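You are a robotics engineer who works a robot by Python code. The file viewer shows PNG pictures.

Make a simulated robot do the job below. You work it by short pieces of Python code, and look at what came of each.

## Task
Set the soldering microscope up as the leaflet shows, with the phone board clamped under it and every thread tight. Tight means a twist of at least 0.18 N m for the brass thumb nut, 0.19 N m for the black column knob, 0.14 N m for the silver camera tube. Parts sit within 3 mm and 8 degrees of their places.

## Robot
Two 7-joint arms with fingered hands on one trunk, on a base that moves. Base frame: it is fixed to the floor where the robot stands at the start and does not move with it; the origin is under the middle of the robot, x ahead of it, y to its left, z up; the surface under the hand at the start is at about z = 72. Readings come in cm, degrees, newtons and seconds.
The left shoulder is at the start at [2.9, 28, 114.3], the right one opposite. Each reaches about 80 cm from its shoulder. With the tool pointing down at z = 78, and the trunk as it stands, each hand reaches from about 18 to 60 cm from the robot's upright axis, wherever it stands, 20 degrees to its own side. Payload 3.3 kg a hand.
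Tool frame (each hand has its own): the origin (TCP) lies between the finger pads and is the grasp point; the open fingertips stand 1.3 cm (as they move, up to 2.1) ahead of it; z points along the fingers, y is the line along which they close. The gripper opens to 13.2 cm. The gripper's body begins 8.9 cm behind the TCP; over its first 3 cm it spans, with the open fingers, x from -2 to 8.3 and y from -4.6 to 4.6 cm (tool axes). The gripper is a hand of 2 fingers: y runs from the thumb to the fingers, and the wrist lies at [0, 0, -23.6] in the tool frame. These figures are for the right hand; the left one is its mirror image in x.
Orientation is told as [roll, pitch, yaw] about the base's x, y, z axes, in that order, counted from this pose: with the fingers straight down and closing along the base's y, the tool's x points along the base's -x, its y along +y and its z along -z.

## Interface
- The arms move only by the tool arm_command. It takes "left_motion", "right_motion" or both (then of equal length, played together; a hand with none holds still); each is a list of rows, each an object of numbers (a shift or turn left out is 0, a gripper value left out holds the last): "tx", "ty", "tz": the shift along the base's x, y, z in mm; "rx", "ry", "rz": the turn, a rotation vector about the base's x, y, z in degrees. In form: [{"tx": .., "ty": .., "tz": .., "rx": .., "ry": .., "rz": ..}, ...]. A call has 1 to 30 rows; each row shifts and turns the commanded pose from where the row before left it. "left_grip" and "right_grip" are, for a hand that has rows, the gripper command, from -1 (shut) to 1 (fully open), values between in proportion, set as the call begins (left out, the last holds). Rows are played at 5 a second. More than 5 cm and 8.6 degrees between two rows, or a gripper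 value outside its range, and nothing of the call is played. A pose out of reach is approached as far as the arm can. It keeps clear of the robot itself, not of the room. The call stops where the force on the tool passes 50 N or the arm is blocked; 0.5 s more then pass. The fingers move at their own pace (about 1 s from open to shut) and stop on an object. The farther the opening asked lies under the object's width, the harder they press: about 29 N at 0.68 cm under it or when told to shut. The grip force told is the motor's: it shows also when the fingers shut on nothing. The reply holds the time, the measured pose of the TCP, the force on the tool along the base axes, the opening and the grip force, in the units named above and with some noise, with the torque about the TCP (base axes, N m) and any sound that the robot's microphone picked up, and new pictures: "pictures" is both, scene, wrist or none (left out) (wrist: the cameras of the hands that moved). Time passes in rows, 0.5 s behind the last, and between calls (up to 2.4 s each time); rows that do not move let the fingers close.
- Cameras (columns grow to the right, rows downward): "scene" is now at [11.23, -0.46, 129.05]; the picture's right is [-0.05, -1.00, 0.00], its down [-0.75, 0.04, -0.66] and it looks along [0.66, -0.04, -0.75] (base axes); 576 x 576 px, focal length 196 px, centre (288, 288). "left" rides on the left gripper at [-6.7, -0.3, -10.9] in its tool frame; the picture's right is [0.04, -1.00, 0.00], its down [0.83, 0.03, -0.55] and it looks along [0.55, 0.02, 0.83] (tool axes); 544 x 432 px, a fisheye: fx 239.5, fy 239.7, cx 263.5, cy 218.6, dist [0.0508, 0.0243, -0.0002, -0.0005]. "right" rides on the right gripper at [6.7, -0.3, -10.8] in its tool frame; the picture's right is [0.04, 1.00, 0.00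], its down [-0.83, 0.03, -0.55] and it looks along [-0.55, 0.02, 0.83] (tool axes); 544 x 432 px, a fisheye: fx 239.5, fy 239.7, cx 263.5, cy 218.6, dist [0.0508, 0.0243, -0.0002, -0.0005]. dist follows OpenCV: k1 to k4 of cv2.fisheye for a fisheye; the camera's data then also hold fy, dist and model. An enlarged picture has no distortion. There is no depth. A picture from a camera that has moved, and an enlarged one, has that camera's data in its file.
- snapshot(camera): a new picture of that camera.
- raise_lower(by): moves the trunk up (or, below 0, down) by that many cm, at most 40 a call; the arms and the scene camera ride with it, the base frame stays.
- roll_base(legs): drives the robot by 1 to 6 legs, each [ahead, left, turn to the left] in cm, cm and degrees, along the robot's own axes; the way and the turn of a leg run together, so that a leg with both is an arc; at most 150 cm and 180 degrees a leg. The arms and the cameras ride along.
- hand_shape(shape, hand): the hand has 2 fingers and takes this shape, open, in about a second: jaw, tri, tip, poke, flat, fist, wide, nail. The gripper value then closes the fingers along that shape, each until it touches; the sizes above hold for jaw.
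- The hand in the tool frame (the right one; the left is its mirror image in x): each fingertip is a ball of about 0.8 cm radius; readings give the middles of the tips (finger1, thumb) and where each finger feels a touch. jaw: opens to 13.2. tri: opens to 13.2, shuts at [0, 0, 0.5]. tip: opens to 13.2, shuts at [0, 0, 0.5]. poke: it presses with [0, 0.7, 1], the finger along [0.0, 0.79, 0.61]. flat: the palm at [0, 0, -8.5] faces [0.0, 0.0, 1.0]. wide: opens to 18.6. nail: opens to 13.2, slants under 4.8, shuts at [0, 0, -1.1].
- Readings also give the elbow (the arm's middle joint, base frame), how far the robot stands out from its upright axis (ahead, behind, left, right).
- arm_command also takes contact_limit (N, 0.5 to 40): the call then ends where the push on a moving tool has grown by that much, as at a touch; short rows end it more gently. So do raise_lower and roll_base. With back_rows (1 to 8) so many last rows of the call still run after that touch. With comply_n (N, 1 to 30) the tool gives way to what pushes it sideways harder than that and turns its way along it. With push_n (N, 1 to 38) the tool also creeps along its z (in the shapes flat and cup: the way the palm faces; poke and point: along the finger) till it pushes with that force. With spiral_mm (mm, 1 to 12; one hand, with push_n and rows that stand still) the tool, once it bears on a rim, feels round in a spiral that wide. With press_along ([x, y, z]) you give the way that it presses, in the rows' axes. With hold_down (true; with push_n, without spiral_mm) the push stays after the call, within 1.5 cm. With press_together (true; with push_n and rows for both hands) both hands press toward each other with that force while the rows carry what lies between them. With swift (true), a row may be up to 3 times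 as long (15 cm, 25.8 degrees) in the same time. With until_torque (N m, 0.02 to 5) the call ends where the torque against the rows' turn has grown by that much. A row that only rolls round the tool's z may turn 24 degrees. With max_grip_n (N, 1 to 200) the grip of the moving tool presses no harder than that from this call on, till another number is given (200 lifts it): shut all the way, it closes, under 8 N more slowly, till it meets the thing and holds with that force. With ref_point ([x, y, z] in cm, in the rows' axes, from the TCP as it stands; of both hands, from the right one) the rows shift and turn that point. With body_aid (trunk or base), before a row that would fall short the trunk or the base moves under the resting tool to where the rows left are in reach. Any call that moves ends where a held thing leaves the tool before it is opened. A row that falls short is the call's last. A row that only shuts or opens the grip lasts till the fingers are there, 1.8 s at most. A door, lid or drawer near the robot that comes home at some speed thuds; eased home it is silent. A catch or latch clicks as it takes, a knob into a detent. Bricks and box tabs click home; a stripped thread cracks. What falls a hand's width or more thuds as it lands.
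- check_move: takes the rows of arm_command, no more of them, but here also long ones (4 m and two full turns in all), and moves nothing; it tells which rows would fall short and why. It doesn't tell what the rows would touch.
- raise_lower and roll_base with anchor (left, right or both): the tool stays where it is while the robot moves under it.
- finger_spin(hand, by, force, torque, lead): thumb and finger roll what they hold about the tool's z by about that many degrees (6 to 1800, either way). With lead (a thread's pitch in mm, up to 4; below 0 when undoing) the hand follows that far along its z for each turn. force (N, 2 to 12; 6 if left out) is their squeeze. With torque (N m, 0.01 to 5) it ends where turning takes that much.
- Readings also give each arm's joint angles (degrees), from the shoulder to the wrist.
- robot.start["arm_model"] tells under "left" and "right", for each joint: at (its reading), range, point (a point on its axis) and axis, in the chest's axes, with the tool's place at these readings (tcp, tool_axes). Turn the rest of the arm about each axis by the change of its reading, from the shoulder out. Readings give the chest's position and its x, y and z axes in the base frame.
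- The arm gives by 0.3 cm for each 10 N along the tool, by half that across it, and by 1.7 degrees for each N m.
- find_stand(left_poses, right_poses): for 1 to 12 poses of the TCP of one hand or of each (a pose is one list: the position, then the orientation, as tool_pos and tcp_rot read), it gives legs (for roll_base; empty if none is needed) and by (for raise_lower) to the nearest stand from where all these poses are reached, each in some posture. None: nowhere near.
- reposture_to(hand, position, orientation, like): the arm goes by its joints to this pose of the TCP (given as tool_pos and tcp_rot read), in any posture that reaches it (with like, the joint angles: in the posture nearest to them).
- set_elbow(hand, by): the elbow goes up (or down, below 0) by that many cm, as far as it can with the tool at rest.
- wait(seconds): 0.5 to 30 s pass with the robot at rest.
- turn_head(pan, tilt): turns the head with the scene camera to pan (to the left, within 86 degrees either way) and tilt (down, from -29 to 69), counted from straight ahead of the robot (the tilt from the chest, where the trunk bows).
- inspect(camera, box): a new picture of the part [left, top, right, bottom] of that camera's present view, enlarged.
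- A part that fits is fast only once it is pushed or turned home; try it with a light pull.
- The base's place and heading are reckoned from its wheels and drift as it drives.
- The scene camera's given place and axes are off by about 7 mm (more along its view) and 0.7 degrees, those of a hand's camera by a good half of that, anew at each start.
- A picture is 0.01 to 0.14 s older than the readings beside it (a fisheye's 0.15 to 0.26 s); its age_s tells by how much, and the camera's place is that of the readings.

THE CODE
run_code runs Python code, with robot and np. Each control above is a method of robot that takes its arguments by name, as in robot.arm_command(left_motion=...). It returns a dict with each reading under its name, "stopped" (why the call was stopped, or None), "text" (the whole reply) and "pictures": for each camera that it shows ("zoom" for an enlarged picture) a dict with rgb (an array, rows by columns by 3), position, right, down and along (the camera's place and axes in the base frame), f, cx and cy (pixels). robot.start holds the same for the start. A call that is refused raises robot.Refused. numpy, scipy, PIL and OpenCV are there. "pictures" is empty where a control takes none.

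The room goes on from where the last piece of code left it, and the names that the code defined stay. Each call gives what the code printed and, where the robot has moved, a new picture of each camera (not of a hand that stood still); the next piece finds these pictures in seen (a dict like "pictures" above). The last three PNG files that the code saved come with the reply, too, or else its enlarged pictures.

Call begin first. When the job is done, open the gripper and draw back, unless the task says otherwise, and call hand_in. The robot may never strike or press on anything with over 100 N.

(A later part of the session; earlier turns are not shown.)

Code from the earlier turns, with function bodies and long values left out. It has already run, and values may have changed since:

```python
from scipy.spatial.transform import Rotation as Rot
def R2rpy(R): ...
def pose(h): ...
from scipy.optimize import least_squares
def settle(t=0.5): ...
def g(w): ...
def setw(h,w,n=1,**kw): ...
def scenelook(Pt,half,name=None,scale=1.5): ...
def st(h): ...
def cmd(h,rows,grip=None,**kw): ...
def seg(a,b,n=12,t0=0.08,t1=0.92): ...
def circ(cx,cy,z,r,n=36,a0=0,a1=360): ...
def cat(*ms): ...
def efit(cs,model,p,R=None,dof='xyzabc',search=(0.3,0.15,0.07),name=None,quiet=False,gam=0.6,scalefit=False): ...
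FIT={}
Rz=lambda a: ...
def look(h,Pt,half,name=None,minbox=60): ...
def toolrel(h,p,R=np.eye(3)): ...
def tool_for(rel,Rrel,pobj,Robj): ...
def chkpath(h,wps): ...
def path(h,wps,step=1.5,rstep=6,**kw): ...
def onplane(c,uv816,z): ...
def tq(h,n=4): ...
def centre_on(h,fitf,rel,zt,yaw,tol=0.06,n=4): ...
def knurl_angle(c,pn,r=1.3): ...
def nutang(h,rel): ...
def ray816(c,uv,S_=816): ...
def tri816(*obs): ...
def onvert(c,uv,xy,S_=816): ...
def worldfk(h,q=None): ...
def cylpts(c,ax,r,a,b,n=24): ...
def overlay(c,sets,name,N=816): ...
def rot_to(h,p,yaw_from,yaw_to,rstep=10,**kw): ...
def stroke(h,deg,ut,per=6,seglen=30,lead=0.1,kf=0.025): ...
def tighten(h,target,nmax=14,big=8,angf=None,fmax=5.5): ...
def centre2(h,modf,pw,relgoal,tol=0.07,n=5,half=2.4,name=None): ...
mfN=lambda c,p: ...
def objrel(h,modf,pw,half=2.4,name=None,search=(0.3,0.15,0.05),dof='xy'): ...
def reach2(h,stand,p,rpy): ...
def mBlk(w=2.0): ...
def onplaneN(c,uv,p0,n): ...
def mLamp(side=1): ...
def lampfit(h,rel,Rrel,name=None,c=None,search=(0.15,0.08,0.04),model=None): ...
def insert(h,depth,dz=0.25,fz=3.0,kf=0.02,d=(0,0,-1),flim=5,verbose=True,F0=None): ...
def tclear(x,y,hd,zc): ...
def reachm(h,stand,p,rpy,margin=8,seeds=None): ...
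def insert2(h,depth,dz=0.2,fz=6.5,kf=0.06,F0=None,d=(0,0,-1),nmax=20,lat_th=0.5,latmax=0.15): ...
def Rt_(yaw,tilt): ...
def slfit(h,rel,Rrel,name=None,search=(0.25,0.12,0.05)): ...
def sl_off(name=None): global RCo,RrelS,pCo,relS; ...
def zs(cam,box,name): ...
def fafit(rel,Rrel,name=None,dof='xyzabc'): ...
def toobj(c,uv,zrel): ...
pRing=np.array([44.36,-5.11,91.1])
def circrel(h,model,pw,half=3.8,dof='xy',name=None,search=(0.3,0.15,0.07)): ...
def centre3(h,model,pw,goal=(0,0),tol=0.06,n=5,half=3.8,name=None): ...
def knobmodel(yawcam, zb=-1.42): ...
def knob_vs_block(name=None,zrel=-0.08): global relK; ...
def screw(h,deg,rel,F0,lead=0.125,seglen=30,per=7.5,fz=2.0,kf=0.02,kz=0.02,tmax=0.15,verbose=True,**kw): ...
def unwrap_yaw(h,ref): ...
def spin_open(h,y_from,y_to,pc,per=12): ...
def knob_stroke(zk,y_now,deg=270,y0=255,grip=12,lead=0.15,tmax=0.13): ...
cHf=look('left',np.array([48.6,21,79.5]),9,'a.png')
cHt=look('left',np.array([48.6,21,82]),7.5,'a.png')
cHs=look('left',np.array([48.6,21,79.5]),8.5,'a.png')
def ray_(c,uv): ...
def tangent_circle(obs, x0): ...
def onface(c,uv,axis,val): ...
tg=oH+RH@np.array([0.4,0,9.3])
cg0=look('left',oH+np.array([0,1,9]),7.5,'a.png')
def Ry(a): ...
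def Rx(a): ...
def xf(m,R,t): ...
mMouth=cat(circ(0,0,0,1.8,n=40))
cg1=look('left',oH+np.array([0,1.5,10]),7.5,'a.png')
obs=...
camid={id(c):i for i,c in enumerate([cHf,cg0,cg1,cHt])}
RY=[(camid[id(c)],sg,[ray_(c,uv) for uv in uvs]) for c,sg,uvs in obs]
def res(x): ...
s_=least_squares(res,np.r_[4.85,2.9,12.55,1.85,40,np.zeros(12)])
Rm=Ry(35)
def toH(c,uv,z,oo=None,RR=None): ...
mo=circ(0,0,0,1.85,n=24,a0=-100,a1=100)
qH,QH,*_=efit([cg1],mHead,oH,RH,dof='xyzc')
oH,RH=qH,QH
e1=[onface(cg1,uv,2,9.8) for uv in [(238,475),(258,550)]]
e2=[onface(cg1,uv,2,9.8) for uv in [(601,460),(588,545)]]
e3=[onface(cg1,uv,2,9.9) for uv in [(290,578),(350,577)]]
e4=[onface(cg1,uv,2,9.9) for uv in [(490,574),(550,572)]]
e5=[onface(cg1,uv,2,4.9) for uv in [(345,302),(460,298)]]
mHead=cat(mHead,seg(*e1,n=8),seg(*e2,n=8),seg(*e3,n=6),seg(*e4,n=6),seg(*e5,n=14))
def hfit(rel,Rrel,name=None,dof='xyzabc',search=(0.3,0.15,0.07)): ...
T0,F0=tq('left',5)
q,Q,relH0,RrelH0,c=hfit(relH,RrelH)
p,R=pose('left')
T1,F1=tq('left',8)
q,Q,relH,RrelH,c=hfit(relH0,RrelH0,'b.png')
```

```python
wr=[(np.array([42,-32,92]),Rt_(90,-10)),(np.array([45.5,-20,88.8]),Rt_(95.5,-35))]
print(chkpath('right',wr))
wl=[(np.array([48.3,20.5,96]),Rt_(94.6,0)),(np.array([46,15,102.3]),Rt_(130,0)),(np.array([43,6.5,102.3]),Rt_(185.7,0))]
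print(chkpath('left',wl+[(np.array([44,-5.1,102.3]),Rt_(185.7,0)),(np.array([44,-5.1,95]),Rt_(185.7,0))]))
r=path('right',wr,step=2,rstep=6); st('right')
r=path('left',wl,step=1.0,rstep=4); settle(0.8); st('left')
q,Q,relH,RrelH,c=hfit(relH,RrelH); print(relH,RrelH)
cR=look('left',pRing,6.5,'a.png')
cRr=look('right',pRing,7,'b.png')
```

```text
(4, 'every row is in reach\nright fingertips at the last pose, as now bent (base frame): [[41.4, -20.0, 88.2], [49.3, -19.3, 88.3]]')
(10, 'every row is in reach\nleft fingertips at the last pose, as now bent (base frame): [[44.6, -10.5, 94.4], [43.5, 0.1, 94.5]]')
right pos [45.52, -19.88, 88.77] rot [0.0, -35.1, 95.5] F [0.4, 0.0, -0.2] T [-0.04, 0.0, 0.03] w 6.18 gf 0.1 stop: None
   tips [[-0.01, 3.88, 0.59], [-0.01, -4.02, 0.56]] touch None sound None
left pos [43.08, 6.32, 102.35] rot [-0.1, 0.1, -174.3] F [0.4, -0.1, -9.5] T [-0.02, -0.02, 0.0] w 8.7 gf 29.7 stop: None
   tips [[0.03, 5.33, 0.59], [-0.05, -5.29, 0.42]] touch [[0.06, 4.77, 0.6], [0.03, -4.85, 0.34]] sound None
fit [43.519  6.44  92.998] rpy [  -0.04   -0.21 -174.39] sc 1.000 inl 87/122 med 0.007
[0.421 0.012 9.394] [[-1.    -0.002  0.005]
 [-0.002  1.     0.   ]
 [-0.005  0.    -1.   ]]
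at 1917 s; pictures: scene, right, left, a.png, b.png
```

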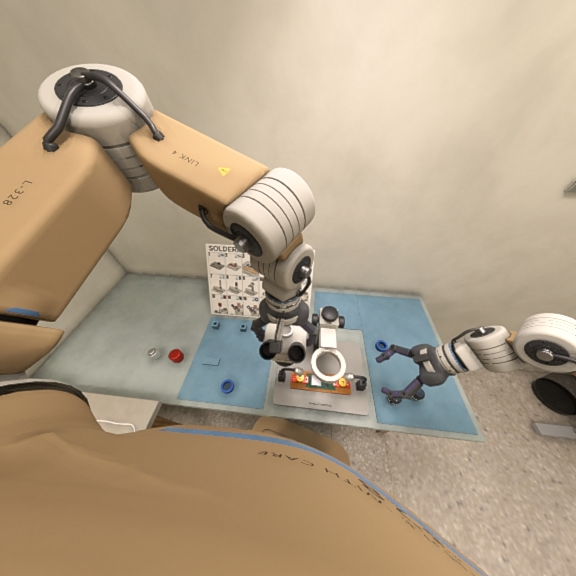

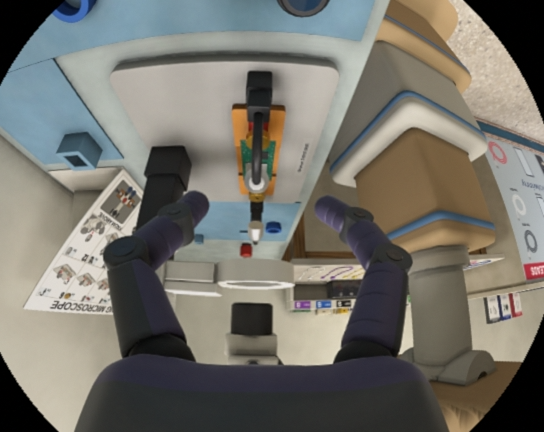

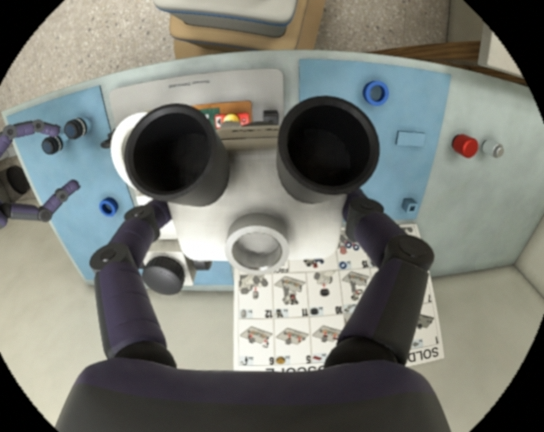

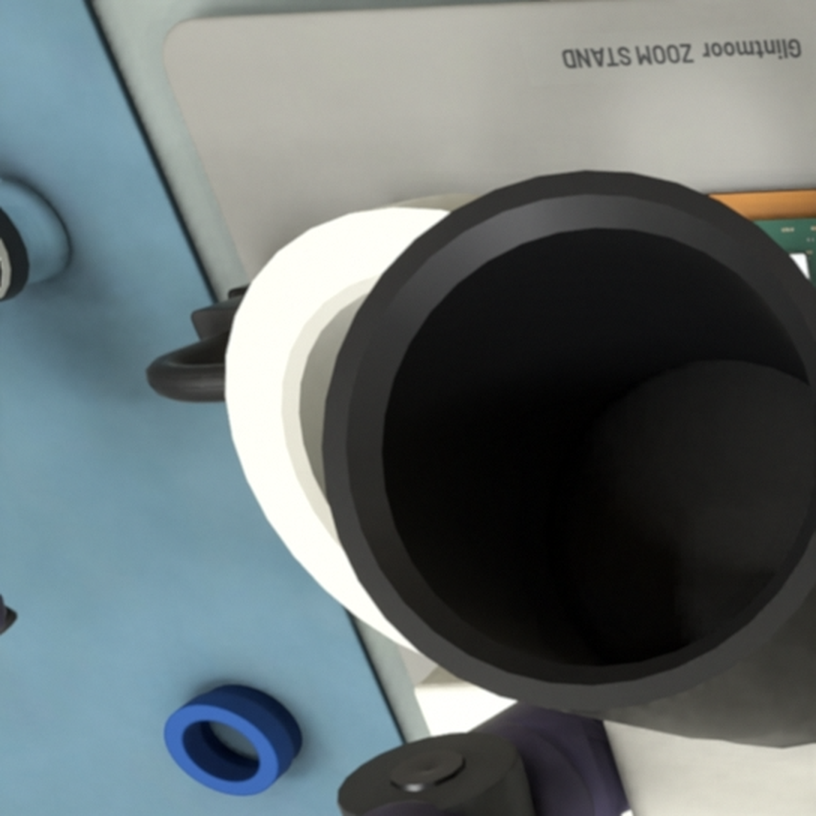

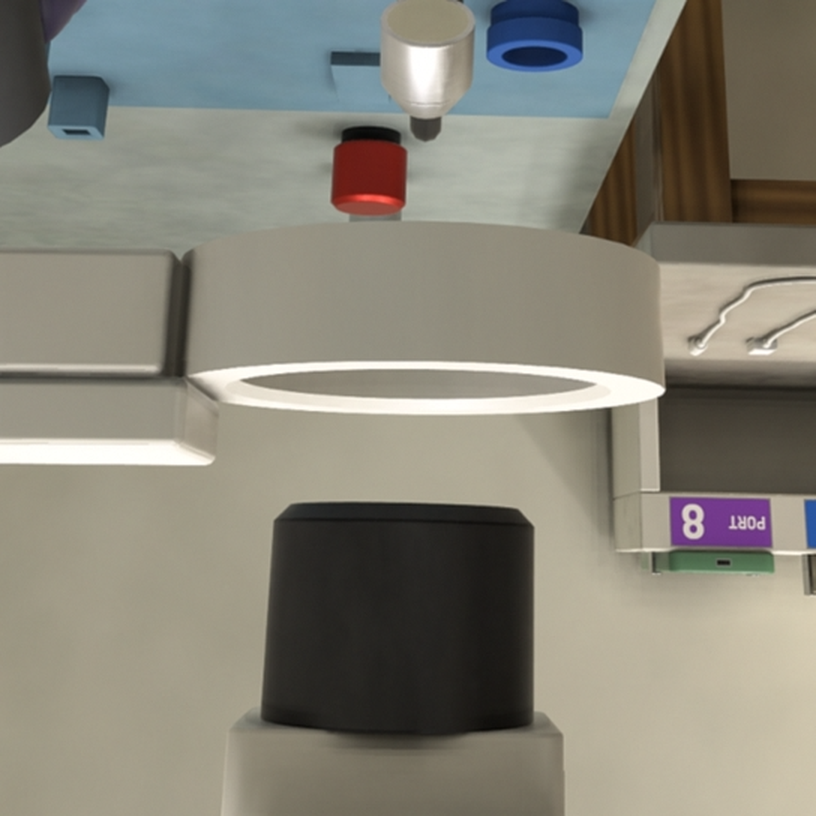

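```python
RHg=Rz(185.5)
pt,Rt=tool_for(relH,RrelH,np.array([44.3,-5.1,92.8]),RHg); print(pt,R2rpy(Rt))
r=path('left',[(pt,Rt)],step=0.8,rstep=3,contact_limit=6); settle(0.8); st('left')
q,Q,relH,RrelH,c=hfit(relH,RrelH); print(relH,RrelH)
cR=look('left',pRing+np.array([-2.5,-0.2,0]),5.5,'a.png')
cRr=look('right',pRing+np.array([0,0,1.5]),6,'b.png')
scenelook(pRing+np.array([0,0,3]),9,'c.png')
```

```text
[ 43.835  -5.133 102.192] [   0.002    0.279 -174.364]
left pos [43.73, -5.11, 102.0] rot [-0.2, 0.5, -174.3] F [0.4, 0.2, -9.4] T [0.02, -0.01, 0.02] w 8.7 gf 29.1 stop: None
   tips [[0.03, 5.33, 0.59], [-0.05, -5.29, 0.42]] touch [[-0.13, 4.79, 0.56], [0.03, -4.85, 0.29]] sound None
fit [44.257 -5.052 92.663] rpy [  -0.38    0.09 -174.44] sc 1.000 inl 92/122 med 0.007
[ 0.417 -0.028  9.422] [[-1.    -0.002  0.006]
 [-0.002  1.     0.004]
 [-0.006  0.004 -1.   ]]
at 1923 s; pictures: scene, left, a.png, b.png, c.png
```

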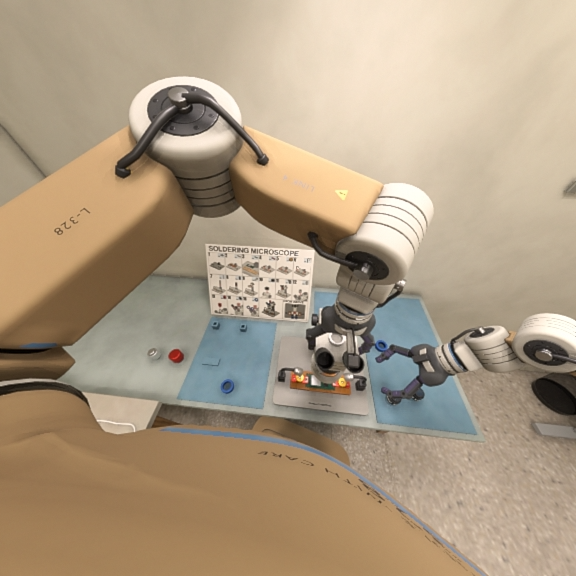

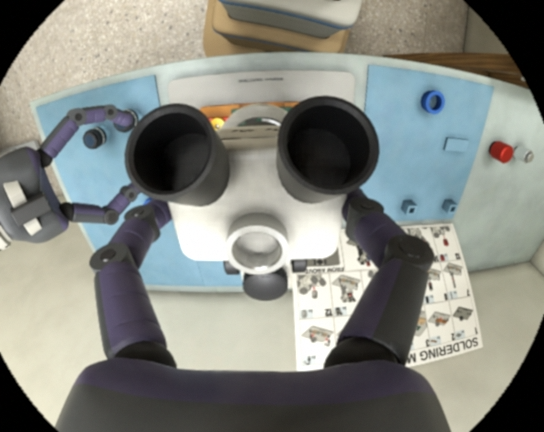

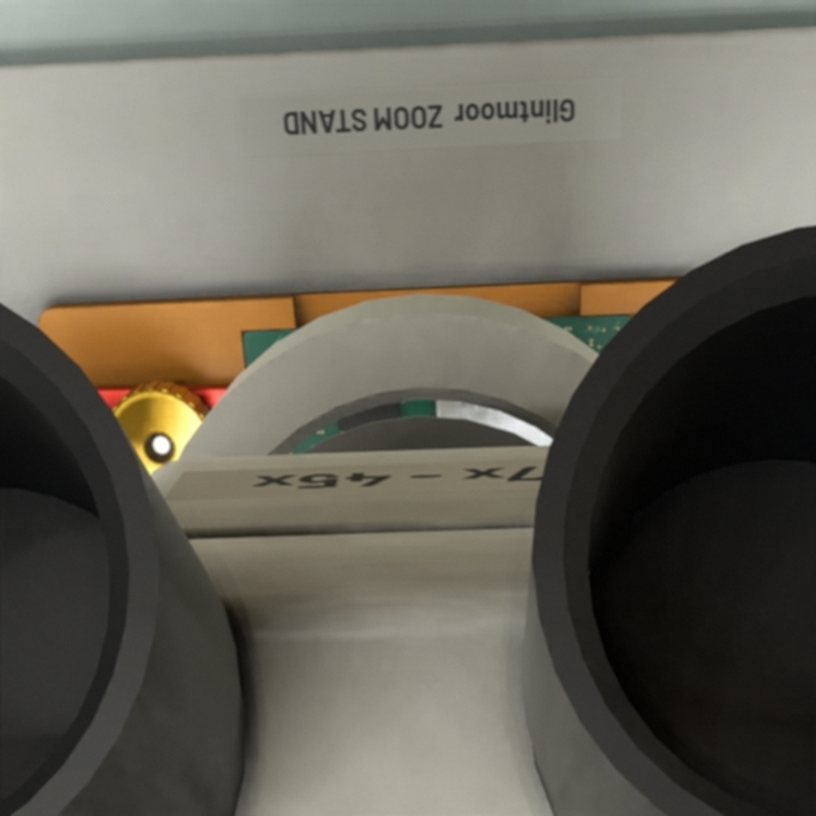

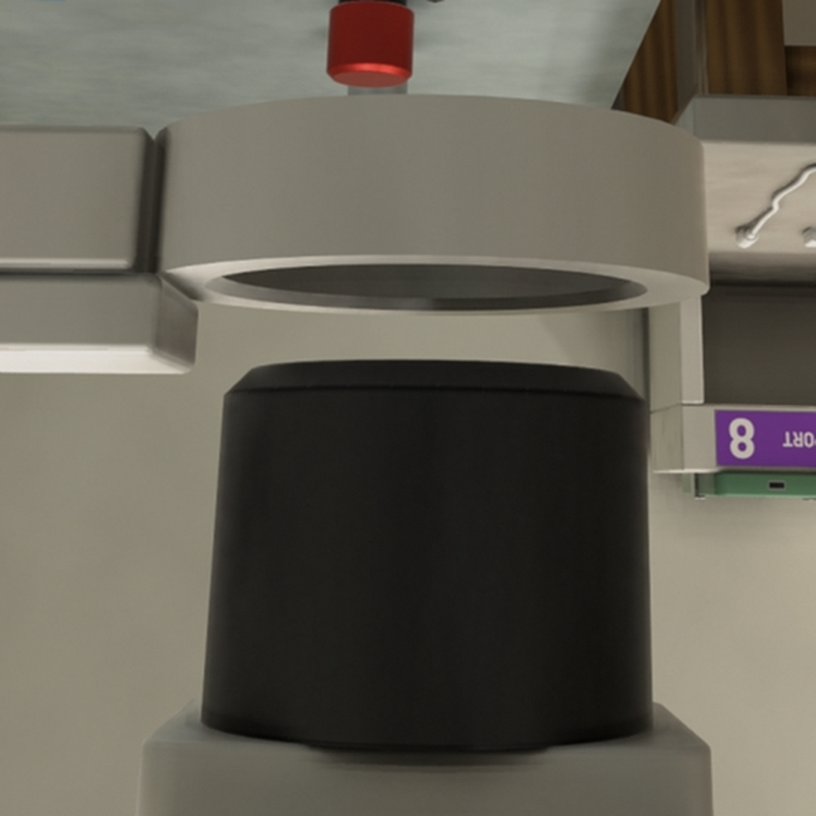

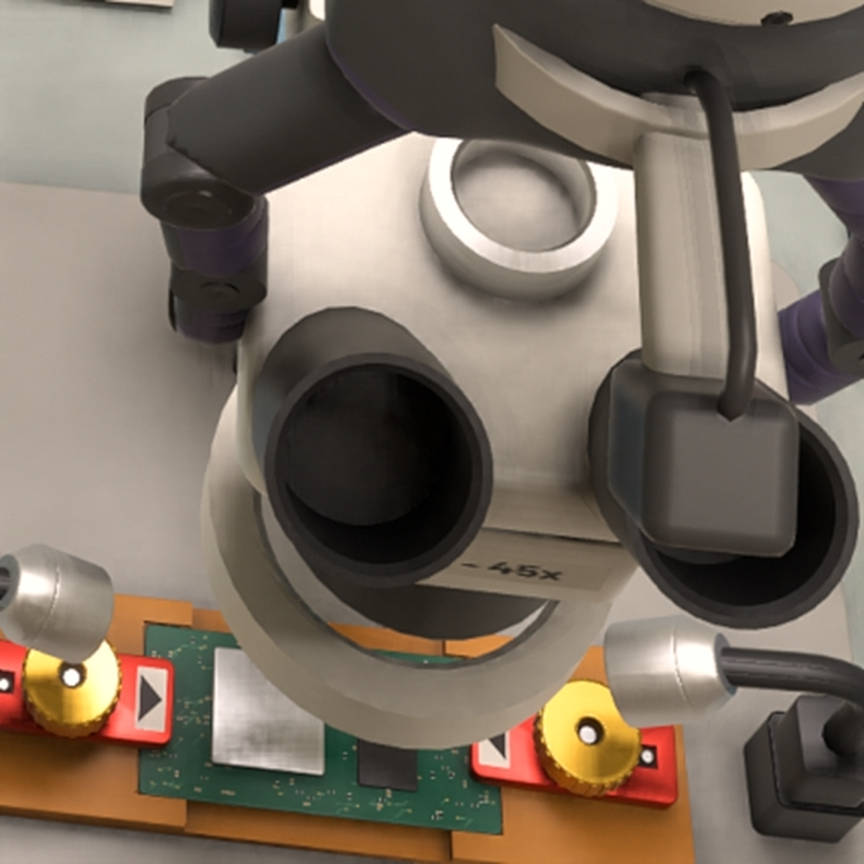

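```python
def onplaneV(c,uv,p0,n):
    b,d=ray_(c,uv); t=(p0-b)@n/(d@n); return b+t*d
E=Rz(5.5); nY=E@np.array([0,1,0])
for nm,a,b in [('ring chamfer',(203,291),(648,291)),('barrel low',(224,400),(649,405)),('barrel high',(203,710),(652,715)),('ring outer',(158,200),(706,200))]:
    A_=E.T@(onplaneV(cRr,a,pRing,nY)-pRing); B_=E.T@(onplaneV(cRr,b,pRing,nY)-pRing); print(nm,(A_+B_)/2,np.linalg.norm(A_-B_))
def circfit(c,uvs,z,r_):
    Pp=np.array([onplane(c,uv,z)[:2] for uv in uvs])
    s=least_squares(lambda x:np.linalg.norm(Pp-x,axis=1)-r_,pRing[:2]); return E.T@(np.r_[s.x,0]-np.r_[pRing[:2],0]),s.fun.round(2)
print('ring inner',circfit(cR,[(290,453),(340,420),(415,400),(490,406),(553,437)],90.85,3.27))
print('ring chamfer',circfit(cR,[(268,454),(330,411),(415,388),(490,395),(553,420)],91.1,3.55))
print('ring outer',circfit(cR,[(185,445),(240,375),(320,325),(420,303),(520,325),(590,365)],91.1,4.5))
print('barrel',circfit(cR,[(315,451),(360,428),(420,418),(480,425),(533,446)],93.0,3.22))
```

```text
ring chamfer [0.02  0.    0.247] 7.062857234802832
barrel low [-0.198  0.     1.914] 6.590221364774623
barrel high [-0.189 -0.     6.17 ] 6.531052800074648
ring outer [-0.05   0.    -1.179] 8.875639695648772
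ring inner (array([0.073, 0.155, 0.   ]), array([ 0.01, -0.01, -0.02,  0.01,  0.01]))
ring chamfer (array([0.151, 0.15 , 0.   ]), array([ 0.02, -0.01, -0.01, -0.01,  0.02]))
ring outer (array([0.075, 0.066, 0.   ]), array([-0.05,  0.  ,  0.03,  0.06, -0.01, -0.05]))
barrel (array([-0.107,  0.13 ,  0.   ]), array([-0.02,  0.02,  0.01,  0.  , -0.01]))
at 1923 s; pictures: none, as the robot has not moved
```

```python
cmd('left',[{'tx':2.0,'ty':0.3},{},{}]); print(pose('left')[0])
T0,F0=tq('left',5); print(T0,F0)
insert2('left',5.2,dz=0.35,fz=4,F0=F0,nmax=20); st('left')
q,Q,relH,RrelH,c=hfit(relH,RrelH); print(relH,RrelH)
cRr=look('right',pRing+np.array([1.5,0,1.5]),6,'b.png')
```

```text
[ 44.04  -4.92 102.11]
[-0.004 -0.004  0.004] [ 0.14 -0.4  -9.74]
  s 0.00 ax 0.9 lat [0.5 0.5 0. ] p [ 44.03  -4.93 102.1 ]
  s 0.26 ax 0.4 lat [-0.2  1.1  0. ] p [ 43.98  -5.03 101.84]
  s 0.56 ax 0.2 lat [0.5 0.8 0. ] p [ 44.12  -5.03 101.54]
  s 1.00 ax 0.0 lat [-0.4  0.1  0. ] p [ 44.04  -5.05 101.1 ]
  s 1.43 ax 0.7 lat [-0.1  0.2  0. ] p [ 44.12  -5.08 100.67]
  s 1.73 ax 1.3 lat [-0.   0.2  0. ] p [ 44.11  -5.04 100.37]
  s 2.10 ax 0.1 lat [-0.1  0.4  0. ] p [ 43.97  -4.97 100.  ]
  s 2.37 ax 0.4 lat [-0.2 -0.4  0. ] p [44.01 -4.85 99.73]
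  s 2.78 ax 0.3 lat [0.8 0.2 0. ] p [44.05 -5.04 99.32]
  s 3.19 ax -0.1 lat [-0.7  0.8  0. ] p [44.11 -5.11 98.91]
  s 3.49 ax -0.4 lat [0.1 0.2 0. ] p [44.02 -4.9  98.61]
  s 3.82 ax 0.2 lat [0.  0.4 0. ] p [43.91 -5.01 98.28]
  s 4.15 ax 0.2 lat [-0.3  0.1  0. ] p [44.06 -5.03 97.95]
  s 4.70 ax 0.4 lat [0.5 0.6 0. ] p [44.06 -4.94 97.4 ]
  s 5.02 ax -0.1 lat [0.6 0.  0. ] p [43.87 -4.93 97.08]
  s 5.40 ax -0.2 lat [-0.1  0.4  0. ] p [44.   -4.83 96.7 ]
left pos [44.0, -4.83, 96.7] rot [-0.2, 0.6, -174.3] F [0.0, -0.3, -10.2] T [-0.05, 0.01, -0.01] w 8.7 gf 29.2 stop: None
   tips [[0.03, 5.33, 0.59], [-0.05, -5.29, 0.42]] touch [[0.04, 4.76, 0.6], [-0.01, -4.82, 0.28]] sound None
fit [44.375 -4.811 87.318] rpy [  -0.58   -0.67 -174.39] sc 1.000 inl 98/122 med 0.007
[ 0.288 -0.063  9.454] [[-1.    -0.002  0.02 ]
 [-0.001  1.     0.007]
 [-0.02   0.007 -1.   ]]
at 1954 s; pictures: scene, left, b.png
```

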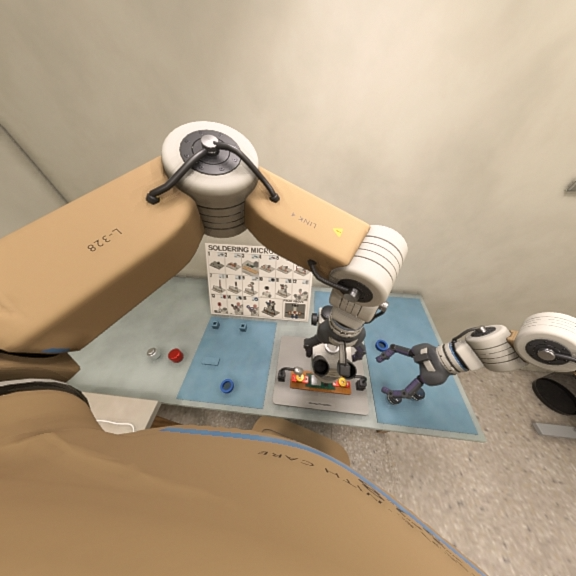

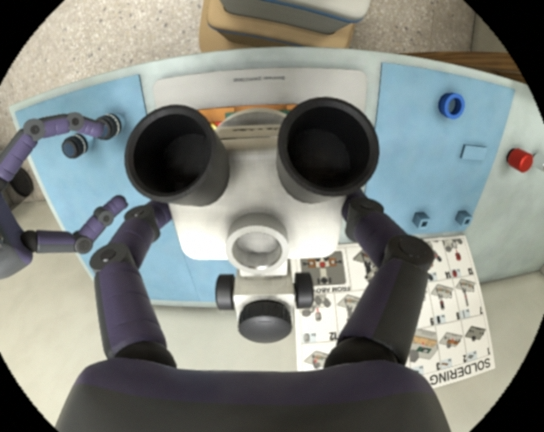

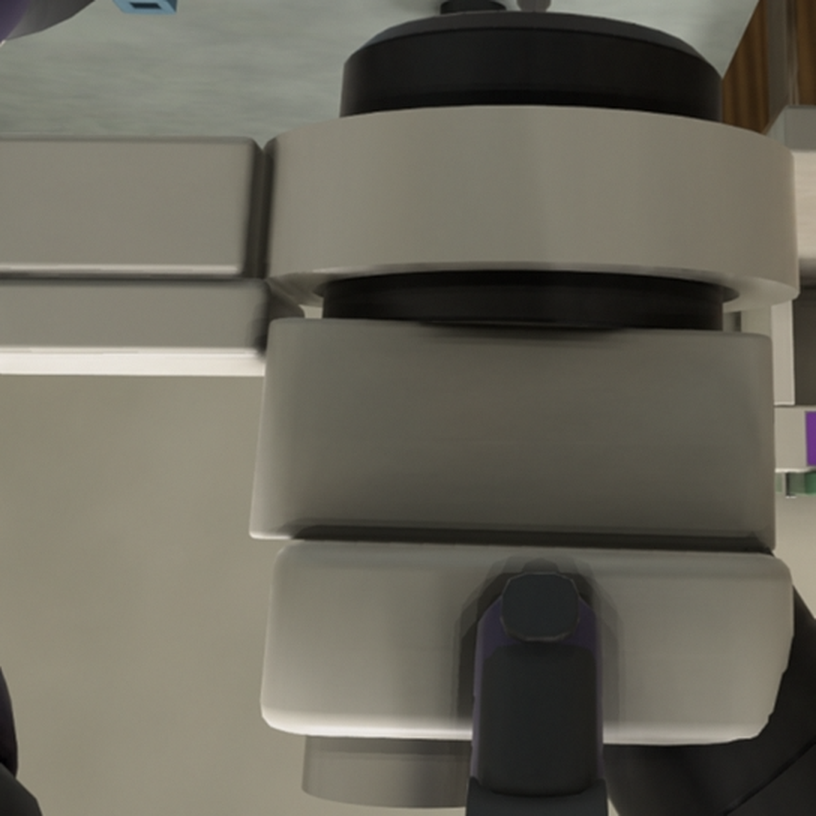

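```python
for i in range(12):
    r=cmd('left',[{'tz':-1.3},{}]); T,F=tq('left',1); print(pose('left')[0],F,T)
    if F[2]>0.8: break
    if np.linalg.norm(F[:2])>1.5: cmd('left',[{'tx':float(np.clip(F[0]*0.25,-0.8,0.8)),'ty':float(np.clip(F[1]*0.25,-0.8,0.8))},{}])
st('left')
cRr=look('right',pRing+np.array([1.5,0,1.5]),6,'b.png')
```

```text
[44.04 -4.89 96.72] [-0.3 -0.2 -9.7] [ 0.01  0.01 -0.02]
[44.2  -4.88 96.48] [-0.2 -0.2 -9.1] [-0.02  0.01  0.01]
[44.06 -4.88 96.37] [-1.1 -0.8 -9.1] [ 0.02  0.03 -0.03]
[44.04 -4.84 96.33] [-0.3 -0.9 -9.3] [-0.02  0.02  0.  ]
[44.09 -4.9  96.14] [-0.5 -1.  -8.8] [ 0.03  0.01 -0.01]
[44.16 -4.85 96.23] [-1.  -0.1 -7.9] [-0.07 -0.02  0.  ]
[44.18 -4.81 96.2 ] [-1.7 -1.9 -6.8] [-0.13  0.   -0.04]
[44.07 -5.   95.87] [-1.9  1.5 -3.9] [-0.08 -0.02  0.05]
[43.83 -4.95 95.78] [-0.5  0.1 -0.2] [-0.2  -0.04  0.02]
[43.85 -4.99 95.76] [-3.   1.6  3.7] [-0.16 -0.02  0.08]
left pos [43.85, -4.99, 95.76] rot [0.0, 0.5, -174.2] F [-3.0, 1.6, 3.7] T [-0.16, -0.02, 0.08] w 8.66 gf 28.9 stop: None
   tips [[0.01, 5.36, 0.42], [-0.05, -5.29, 0.42]] touch [[0.04, 4.73, 0.43], [0.0, -4.8, 0.34]] sound None
at 1965 s; pictures: scene, left, b.png
```

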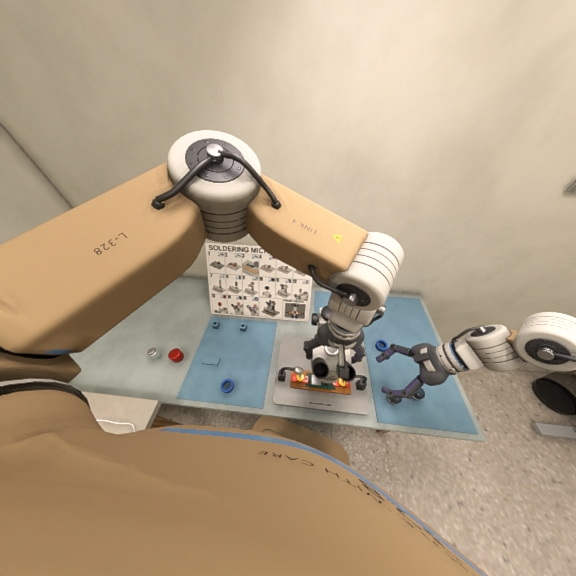

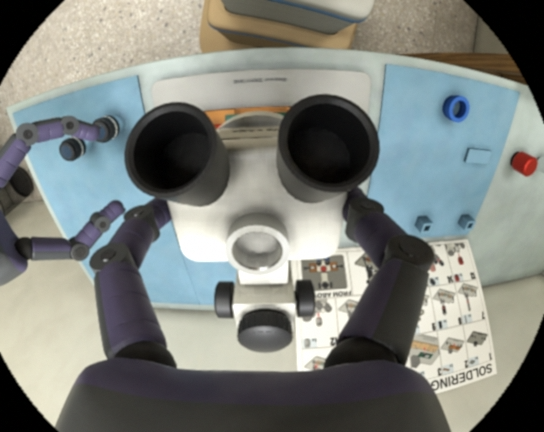

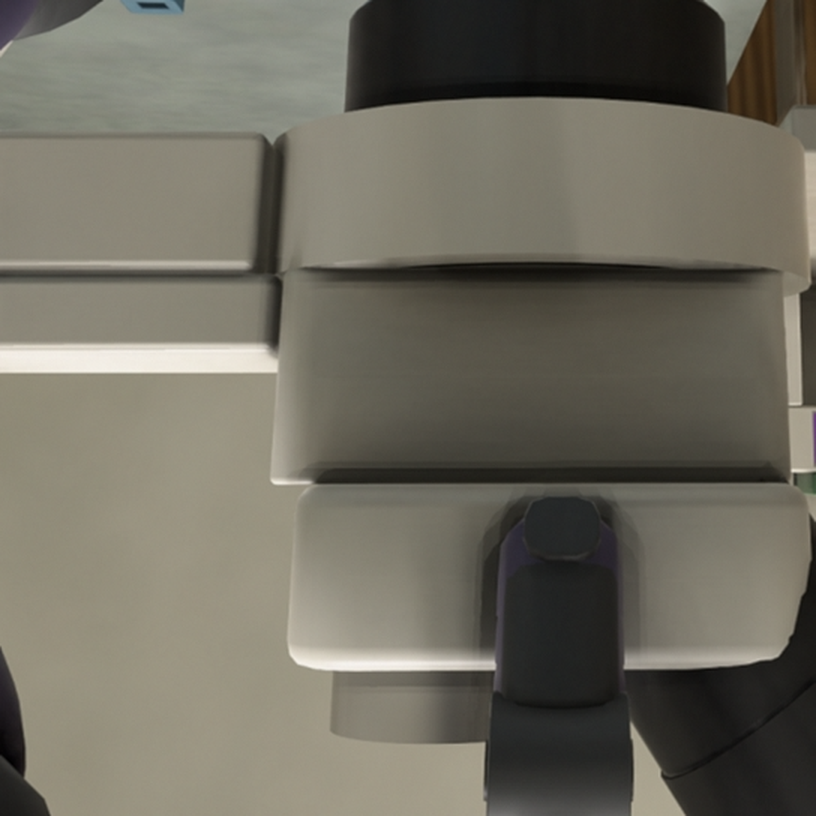

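```python
cmd('left',[{'tz':1.0,'tx':-0.6,'ty':0.3},{}]); print(tq('left',2))
r=cmd('left',[{}]*3,grip=g(9.9)); r=setw('left',11.6,n=2); settle(0.5); st('left')
q,Q,relH,RrelH,c=hfit(relH,RrelH,'a.png'); oH2,RH2=q,Q
p,R=pose('left')
r=path('left',[(p+np.array([0,0,8.5]),R)],step=1.0,contact_limit=5); settle(0.6); st('left')
c=look('left',oH2+RH2@np.array([1.0,0,10]),7.0)
q,Q,*_=efit([c],mHead,oH2,RH2,dof='xyzc',name='b.png')
cRr=look('right',pRing+np.array([3,0,2]),10,'c.png')
```

```text
(array([-0.175, -0.04 ,  0.045]), array([-0.75, -0.15,  1.05]))
left pos [43.78, -4.93, 95.84] rot [0.0, 0.5, -174.2] F [0.7, -0.4, -0.2] T [-0.01, 0.01, -0.02] w 11.5 gf 0.2 stop: None
   tips [[-0.07, 6.62, 0.6], [-0.03, -6.55, 0.52]] touch None sound None
fit [44.509 -4.833 86.386] rpy [   0.1     0.99 -174.37] sc 1.000 inl 102/122 med 0.010
left pos [43.88, -4.9, 104.25] rot [0.0, 0.5, -174.2] F [-0.1, -0.1, 0.6] T [0.01, 0.0, -0.02] w 11.5 gf 0.1 stop: None
   tips [[-0.07, 6.62, 0.6], [-0.03, -6.55, 0.52]] touch None sound None
fit [44.529 -4.829 86.574] rpy [   0.1     0.99 -174.24] sc 1.000 inl 96/122 med 0.007
at 1975 s; pictures: scene, left, a.png, b.png, c.png
```

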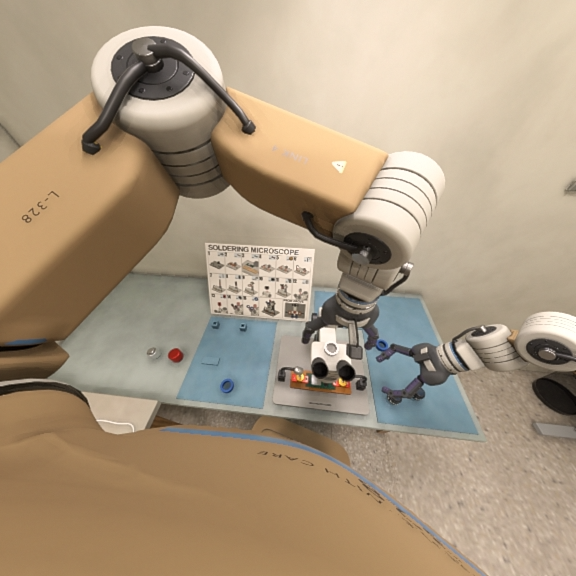

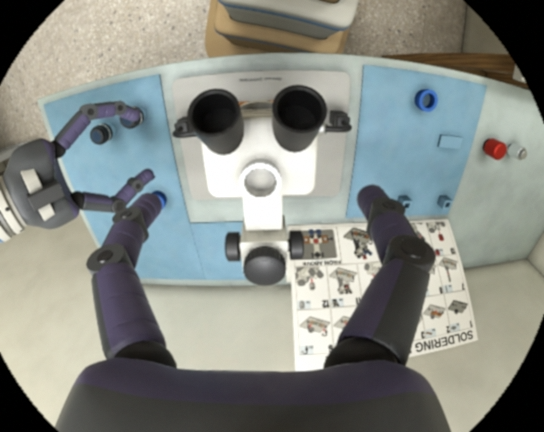

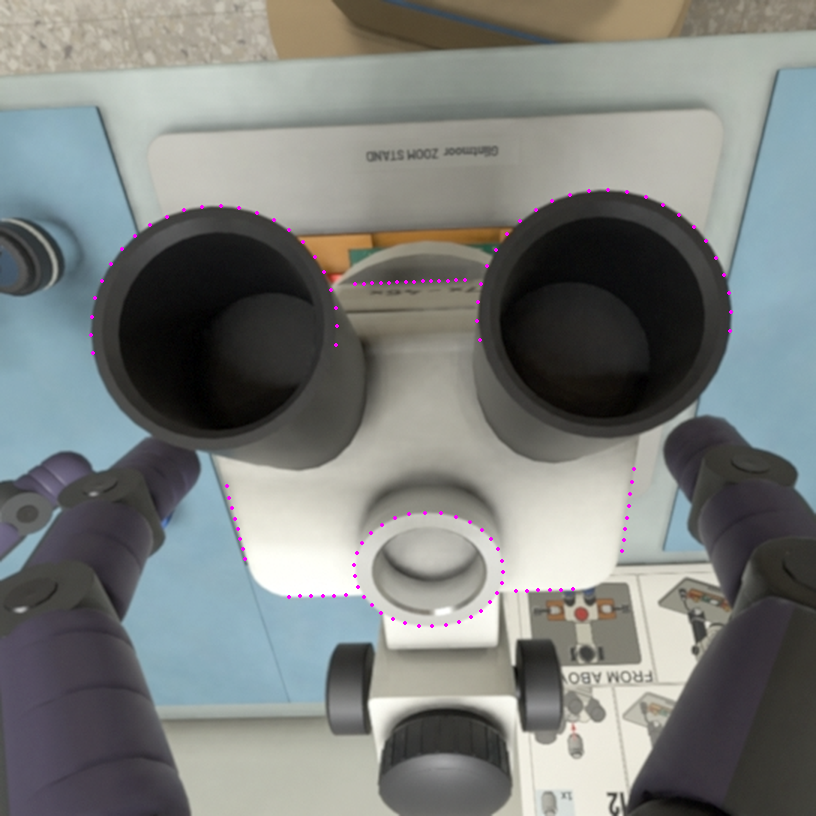

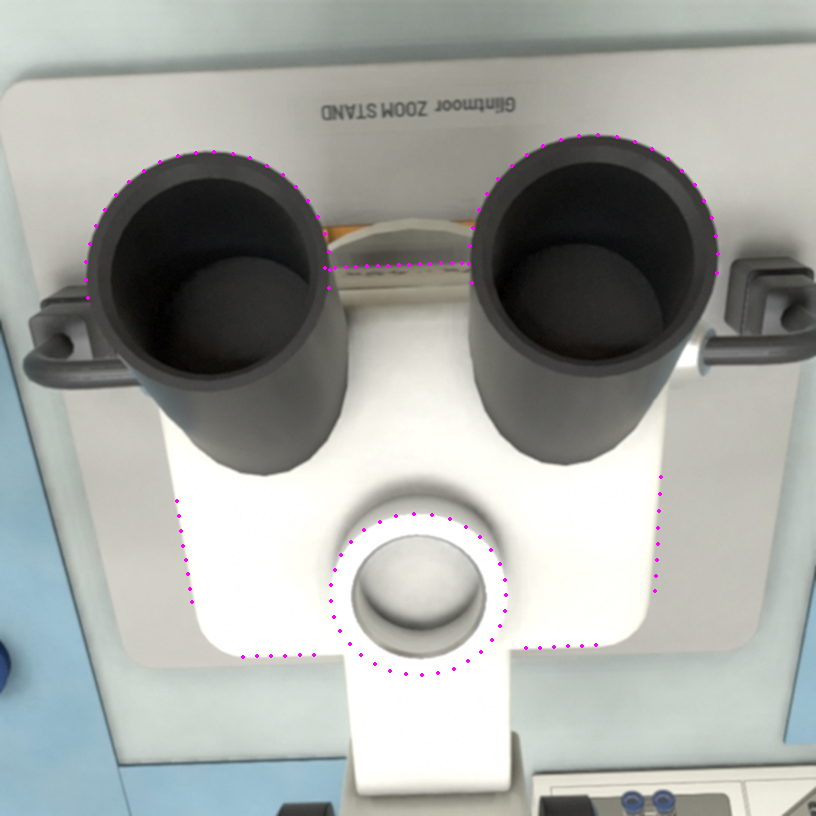

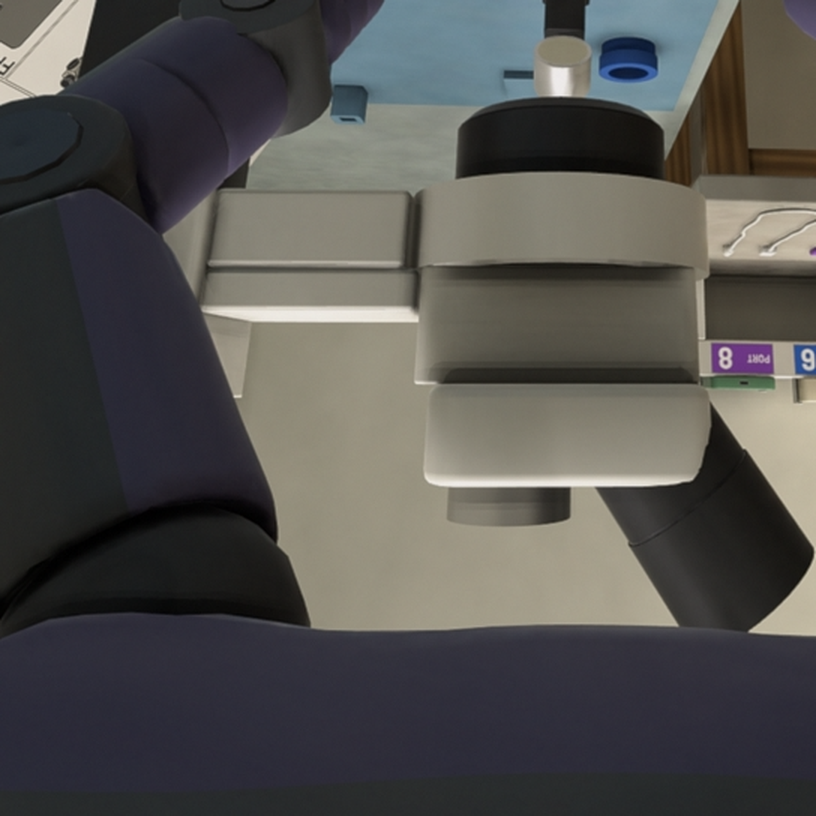

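```python
oH2=np.array([44.52,-4.83,86.45]); pPort=oH2+RH2@np.array([-1.25,0,11.25]); print(pPort)
setw('left',6.0,n=1)
wl=[(np.array([46,12,104]),Rt_(150,0)),(np.array([49,34,92]),Rt_(110,0)),(np.array([47,50,86]),Rt_(96,0)),(np.array([42.5,57,81]),Rt_(96,10))]
print(chkpath('left',wl))
r=path('left',wl,step=2,rstep=6); settle(0.6); st('left')
cT1=look('left',np.array([42,55,74.5]),4,'a.png')
cT2=look('left',np.array([42.5,51,74.5]),8,'b.png')
scenelook(np.array([42.5,51,74.5]),8,'c.png')
```

```text
[45.569 -4.708 97.72 ]
(8, 'every row is in reach\nleft fingertips at the last pose, as now bent (base frame): [[38.8, 56.6, 80.5], [46.2, 57.4, 80.6]]')
left pos [42.58, 56.99, 80.98] rot [0.1, 9.9, 95.9] F [-0.3, 0.8, -0.2] T [0.0, -0.02, 0.0] w 6.0 gf 0.0 stop: None
   tips [[-0.02, 3.81, 0.52], [0.0, -3.76, 0.5]] touch None sound None
at 1986 s; pictures: scene, left, a.png, b.png, c.png
```

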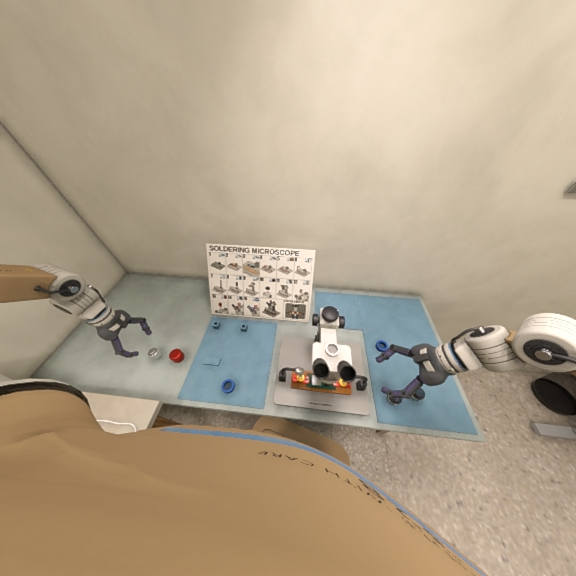

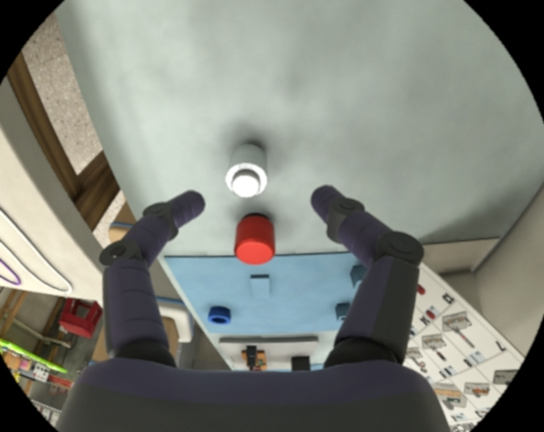

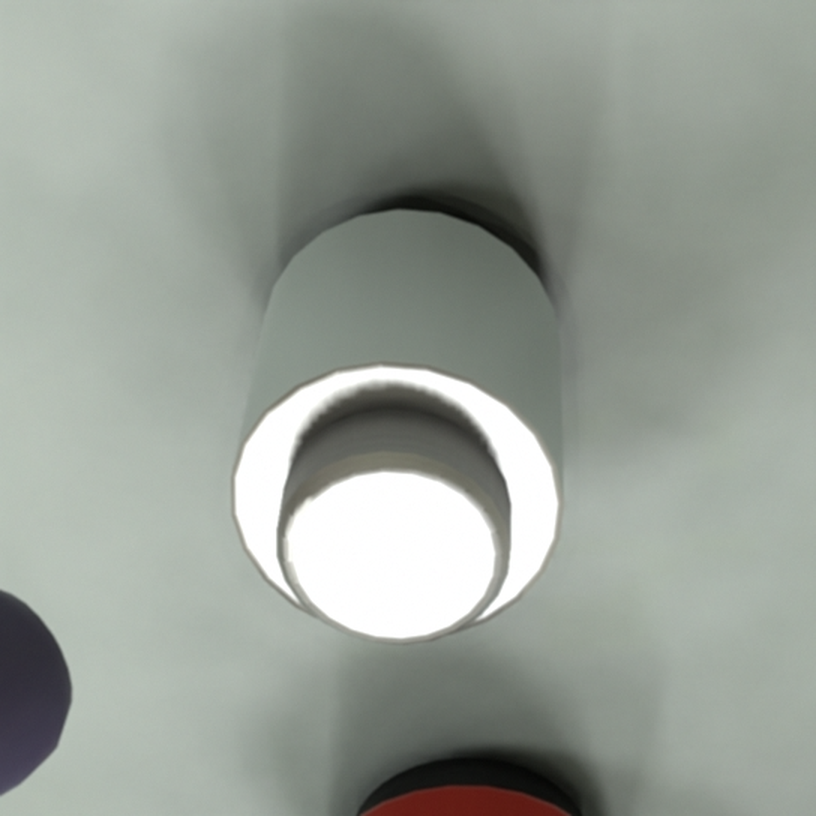

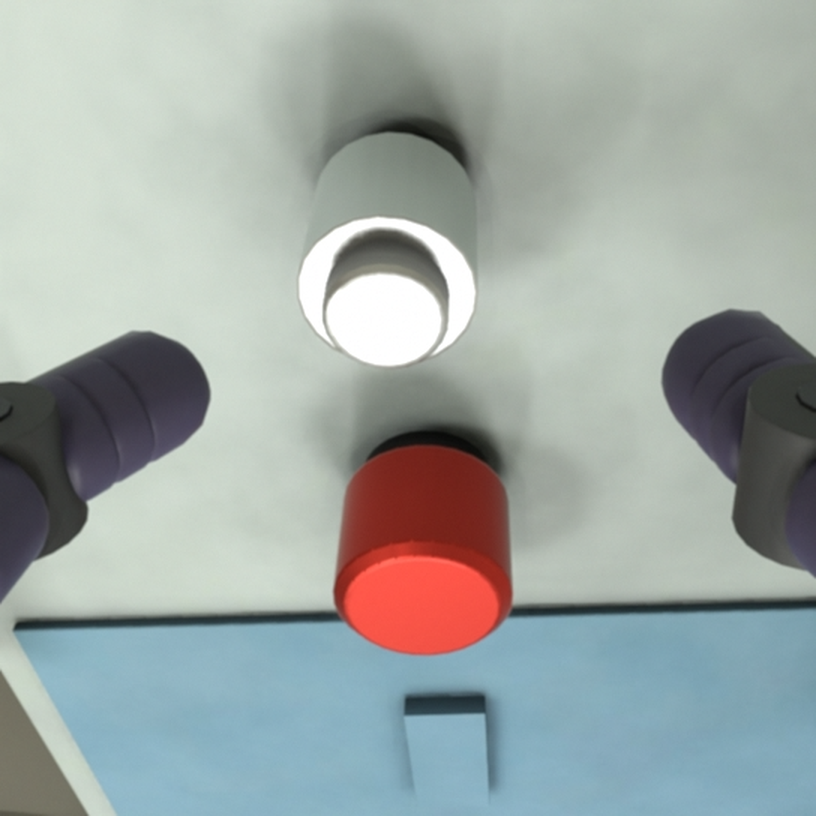

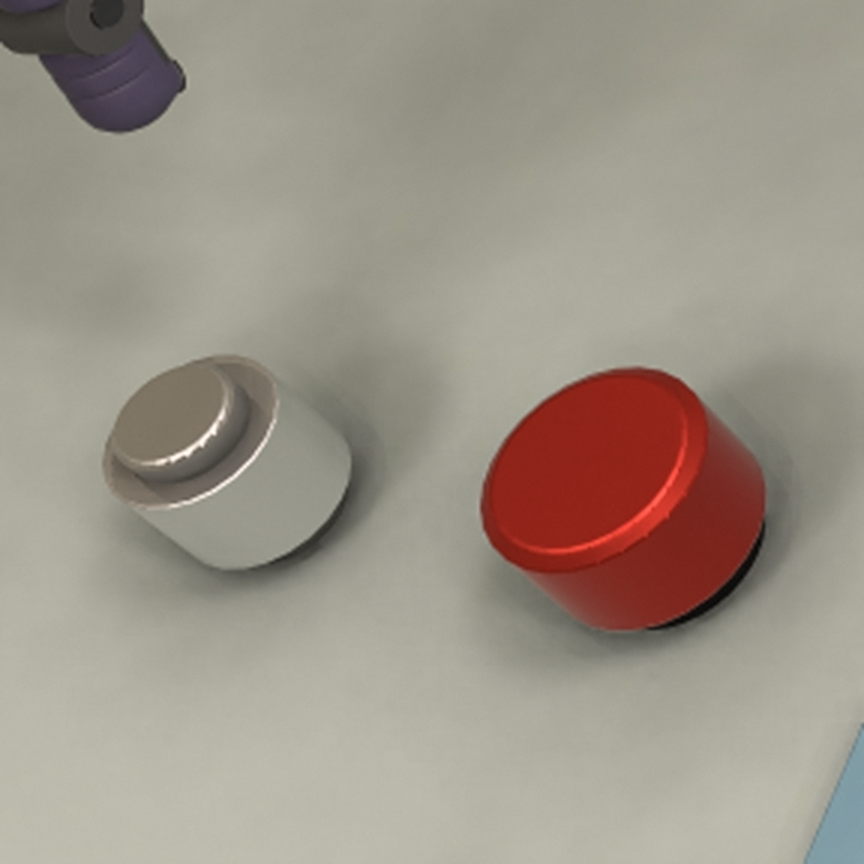

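```python
r=path('left',[(np.array([41.9,53.5,81.5]),Rt_(96,0))],step=1.5); settle(0.6); st('left')
cT3=look('left',np.array([42,55,75.5]),3.5,'a.png')
for z in [76,76.5,77]:
    print(z,onplane(cT1,(397,500),z),np.linalg.norm(onplane(cT1,(232,497),z)-onplane(cT1,(563,505),z)))
```

```text
left pos [41.79, 53.64, 81.49] rot [-0.1, 0.0, 95.9] F [-0.5, -0.6, 1.0] T [0.02, -0.02, 0.03] w 6.0 gf 0.0 stop: None
   tips [[-0.02, 3.81, 0.52], [0.0, -3.76, 0.5]] touch None sound None
76 [41.808 55.186 76.   ] 3.143466723968197
76.5 [41.828 55.529 76.5  ] 3.0377398870105177
77 [41.847 55.871 77.   ] 2.932013050052853
at 1988 s; pictures: scene, left, a.png
```

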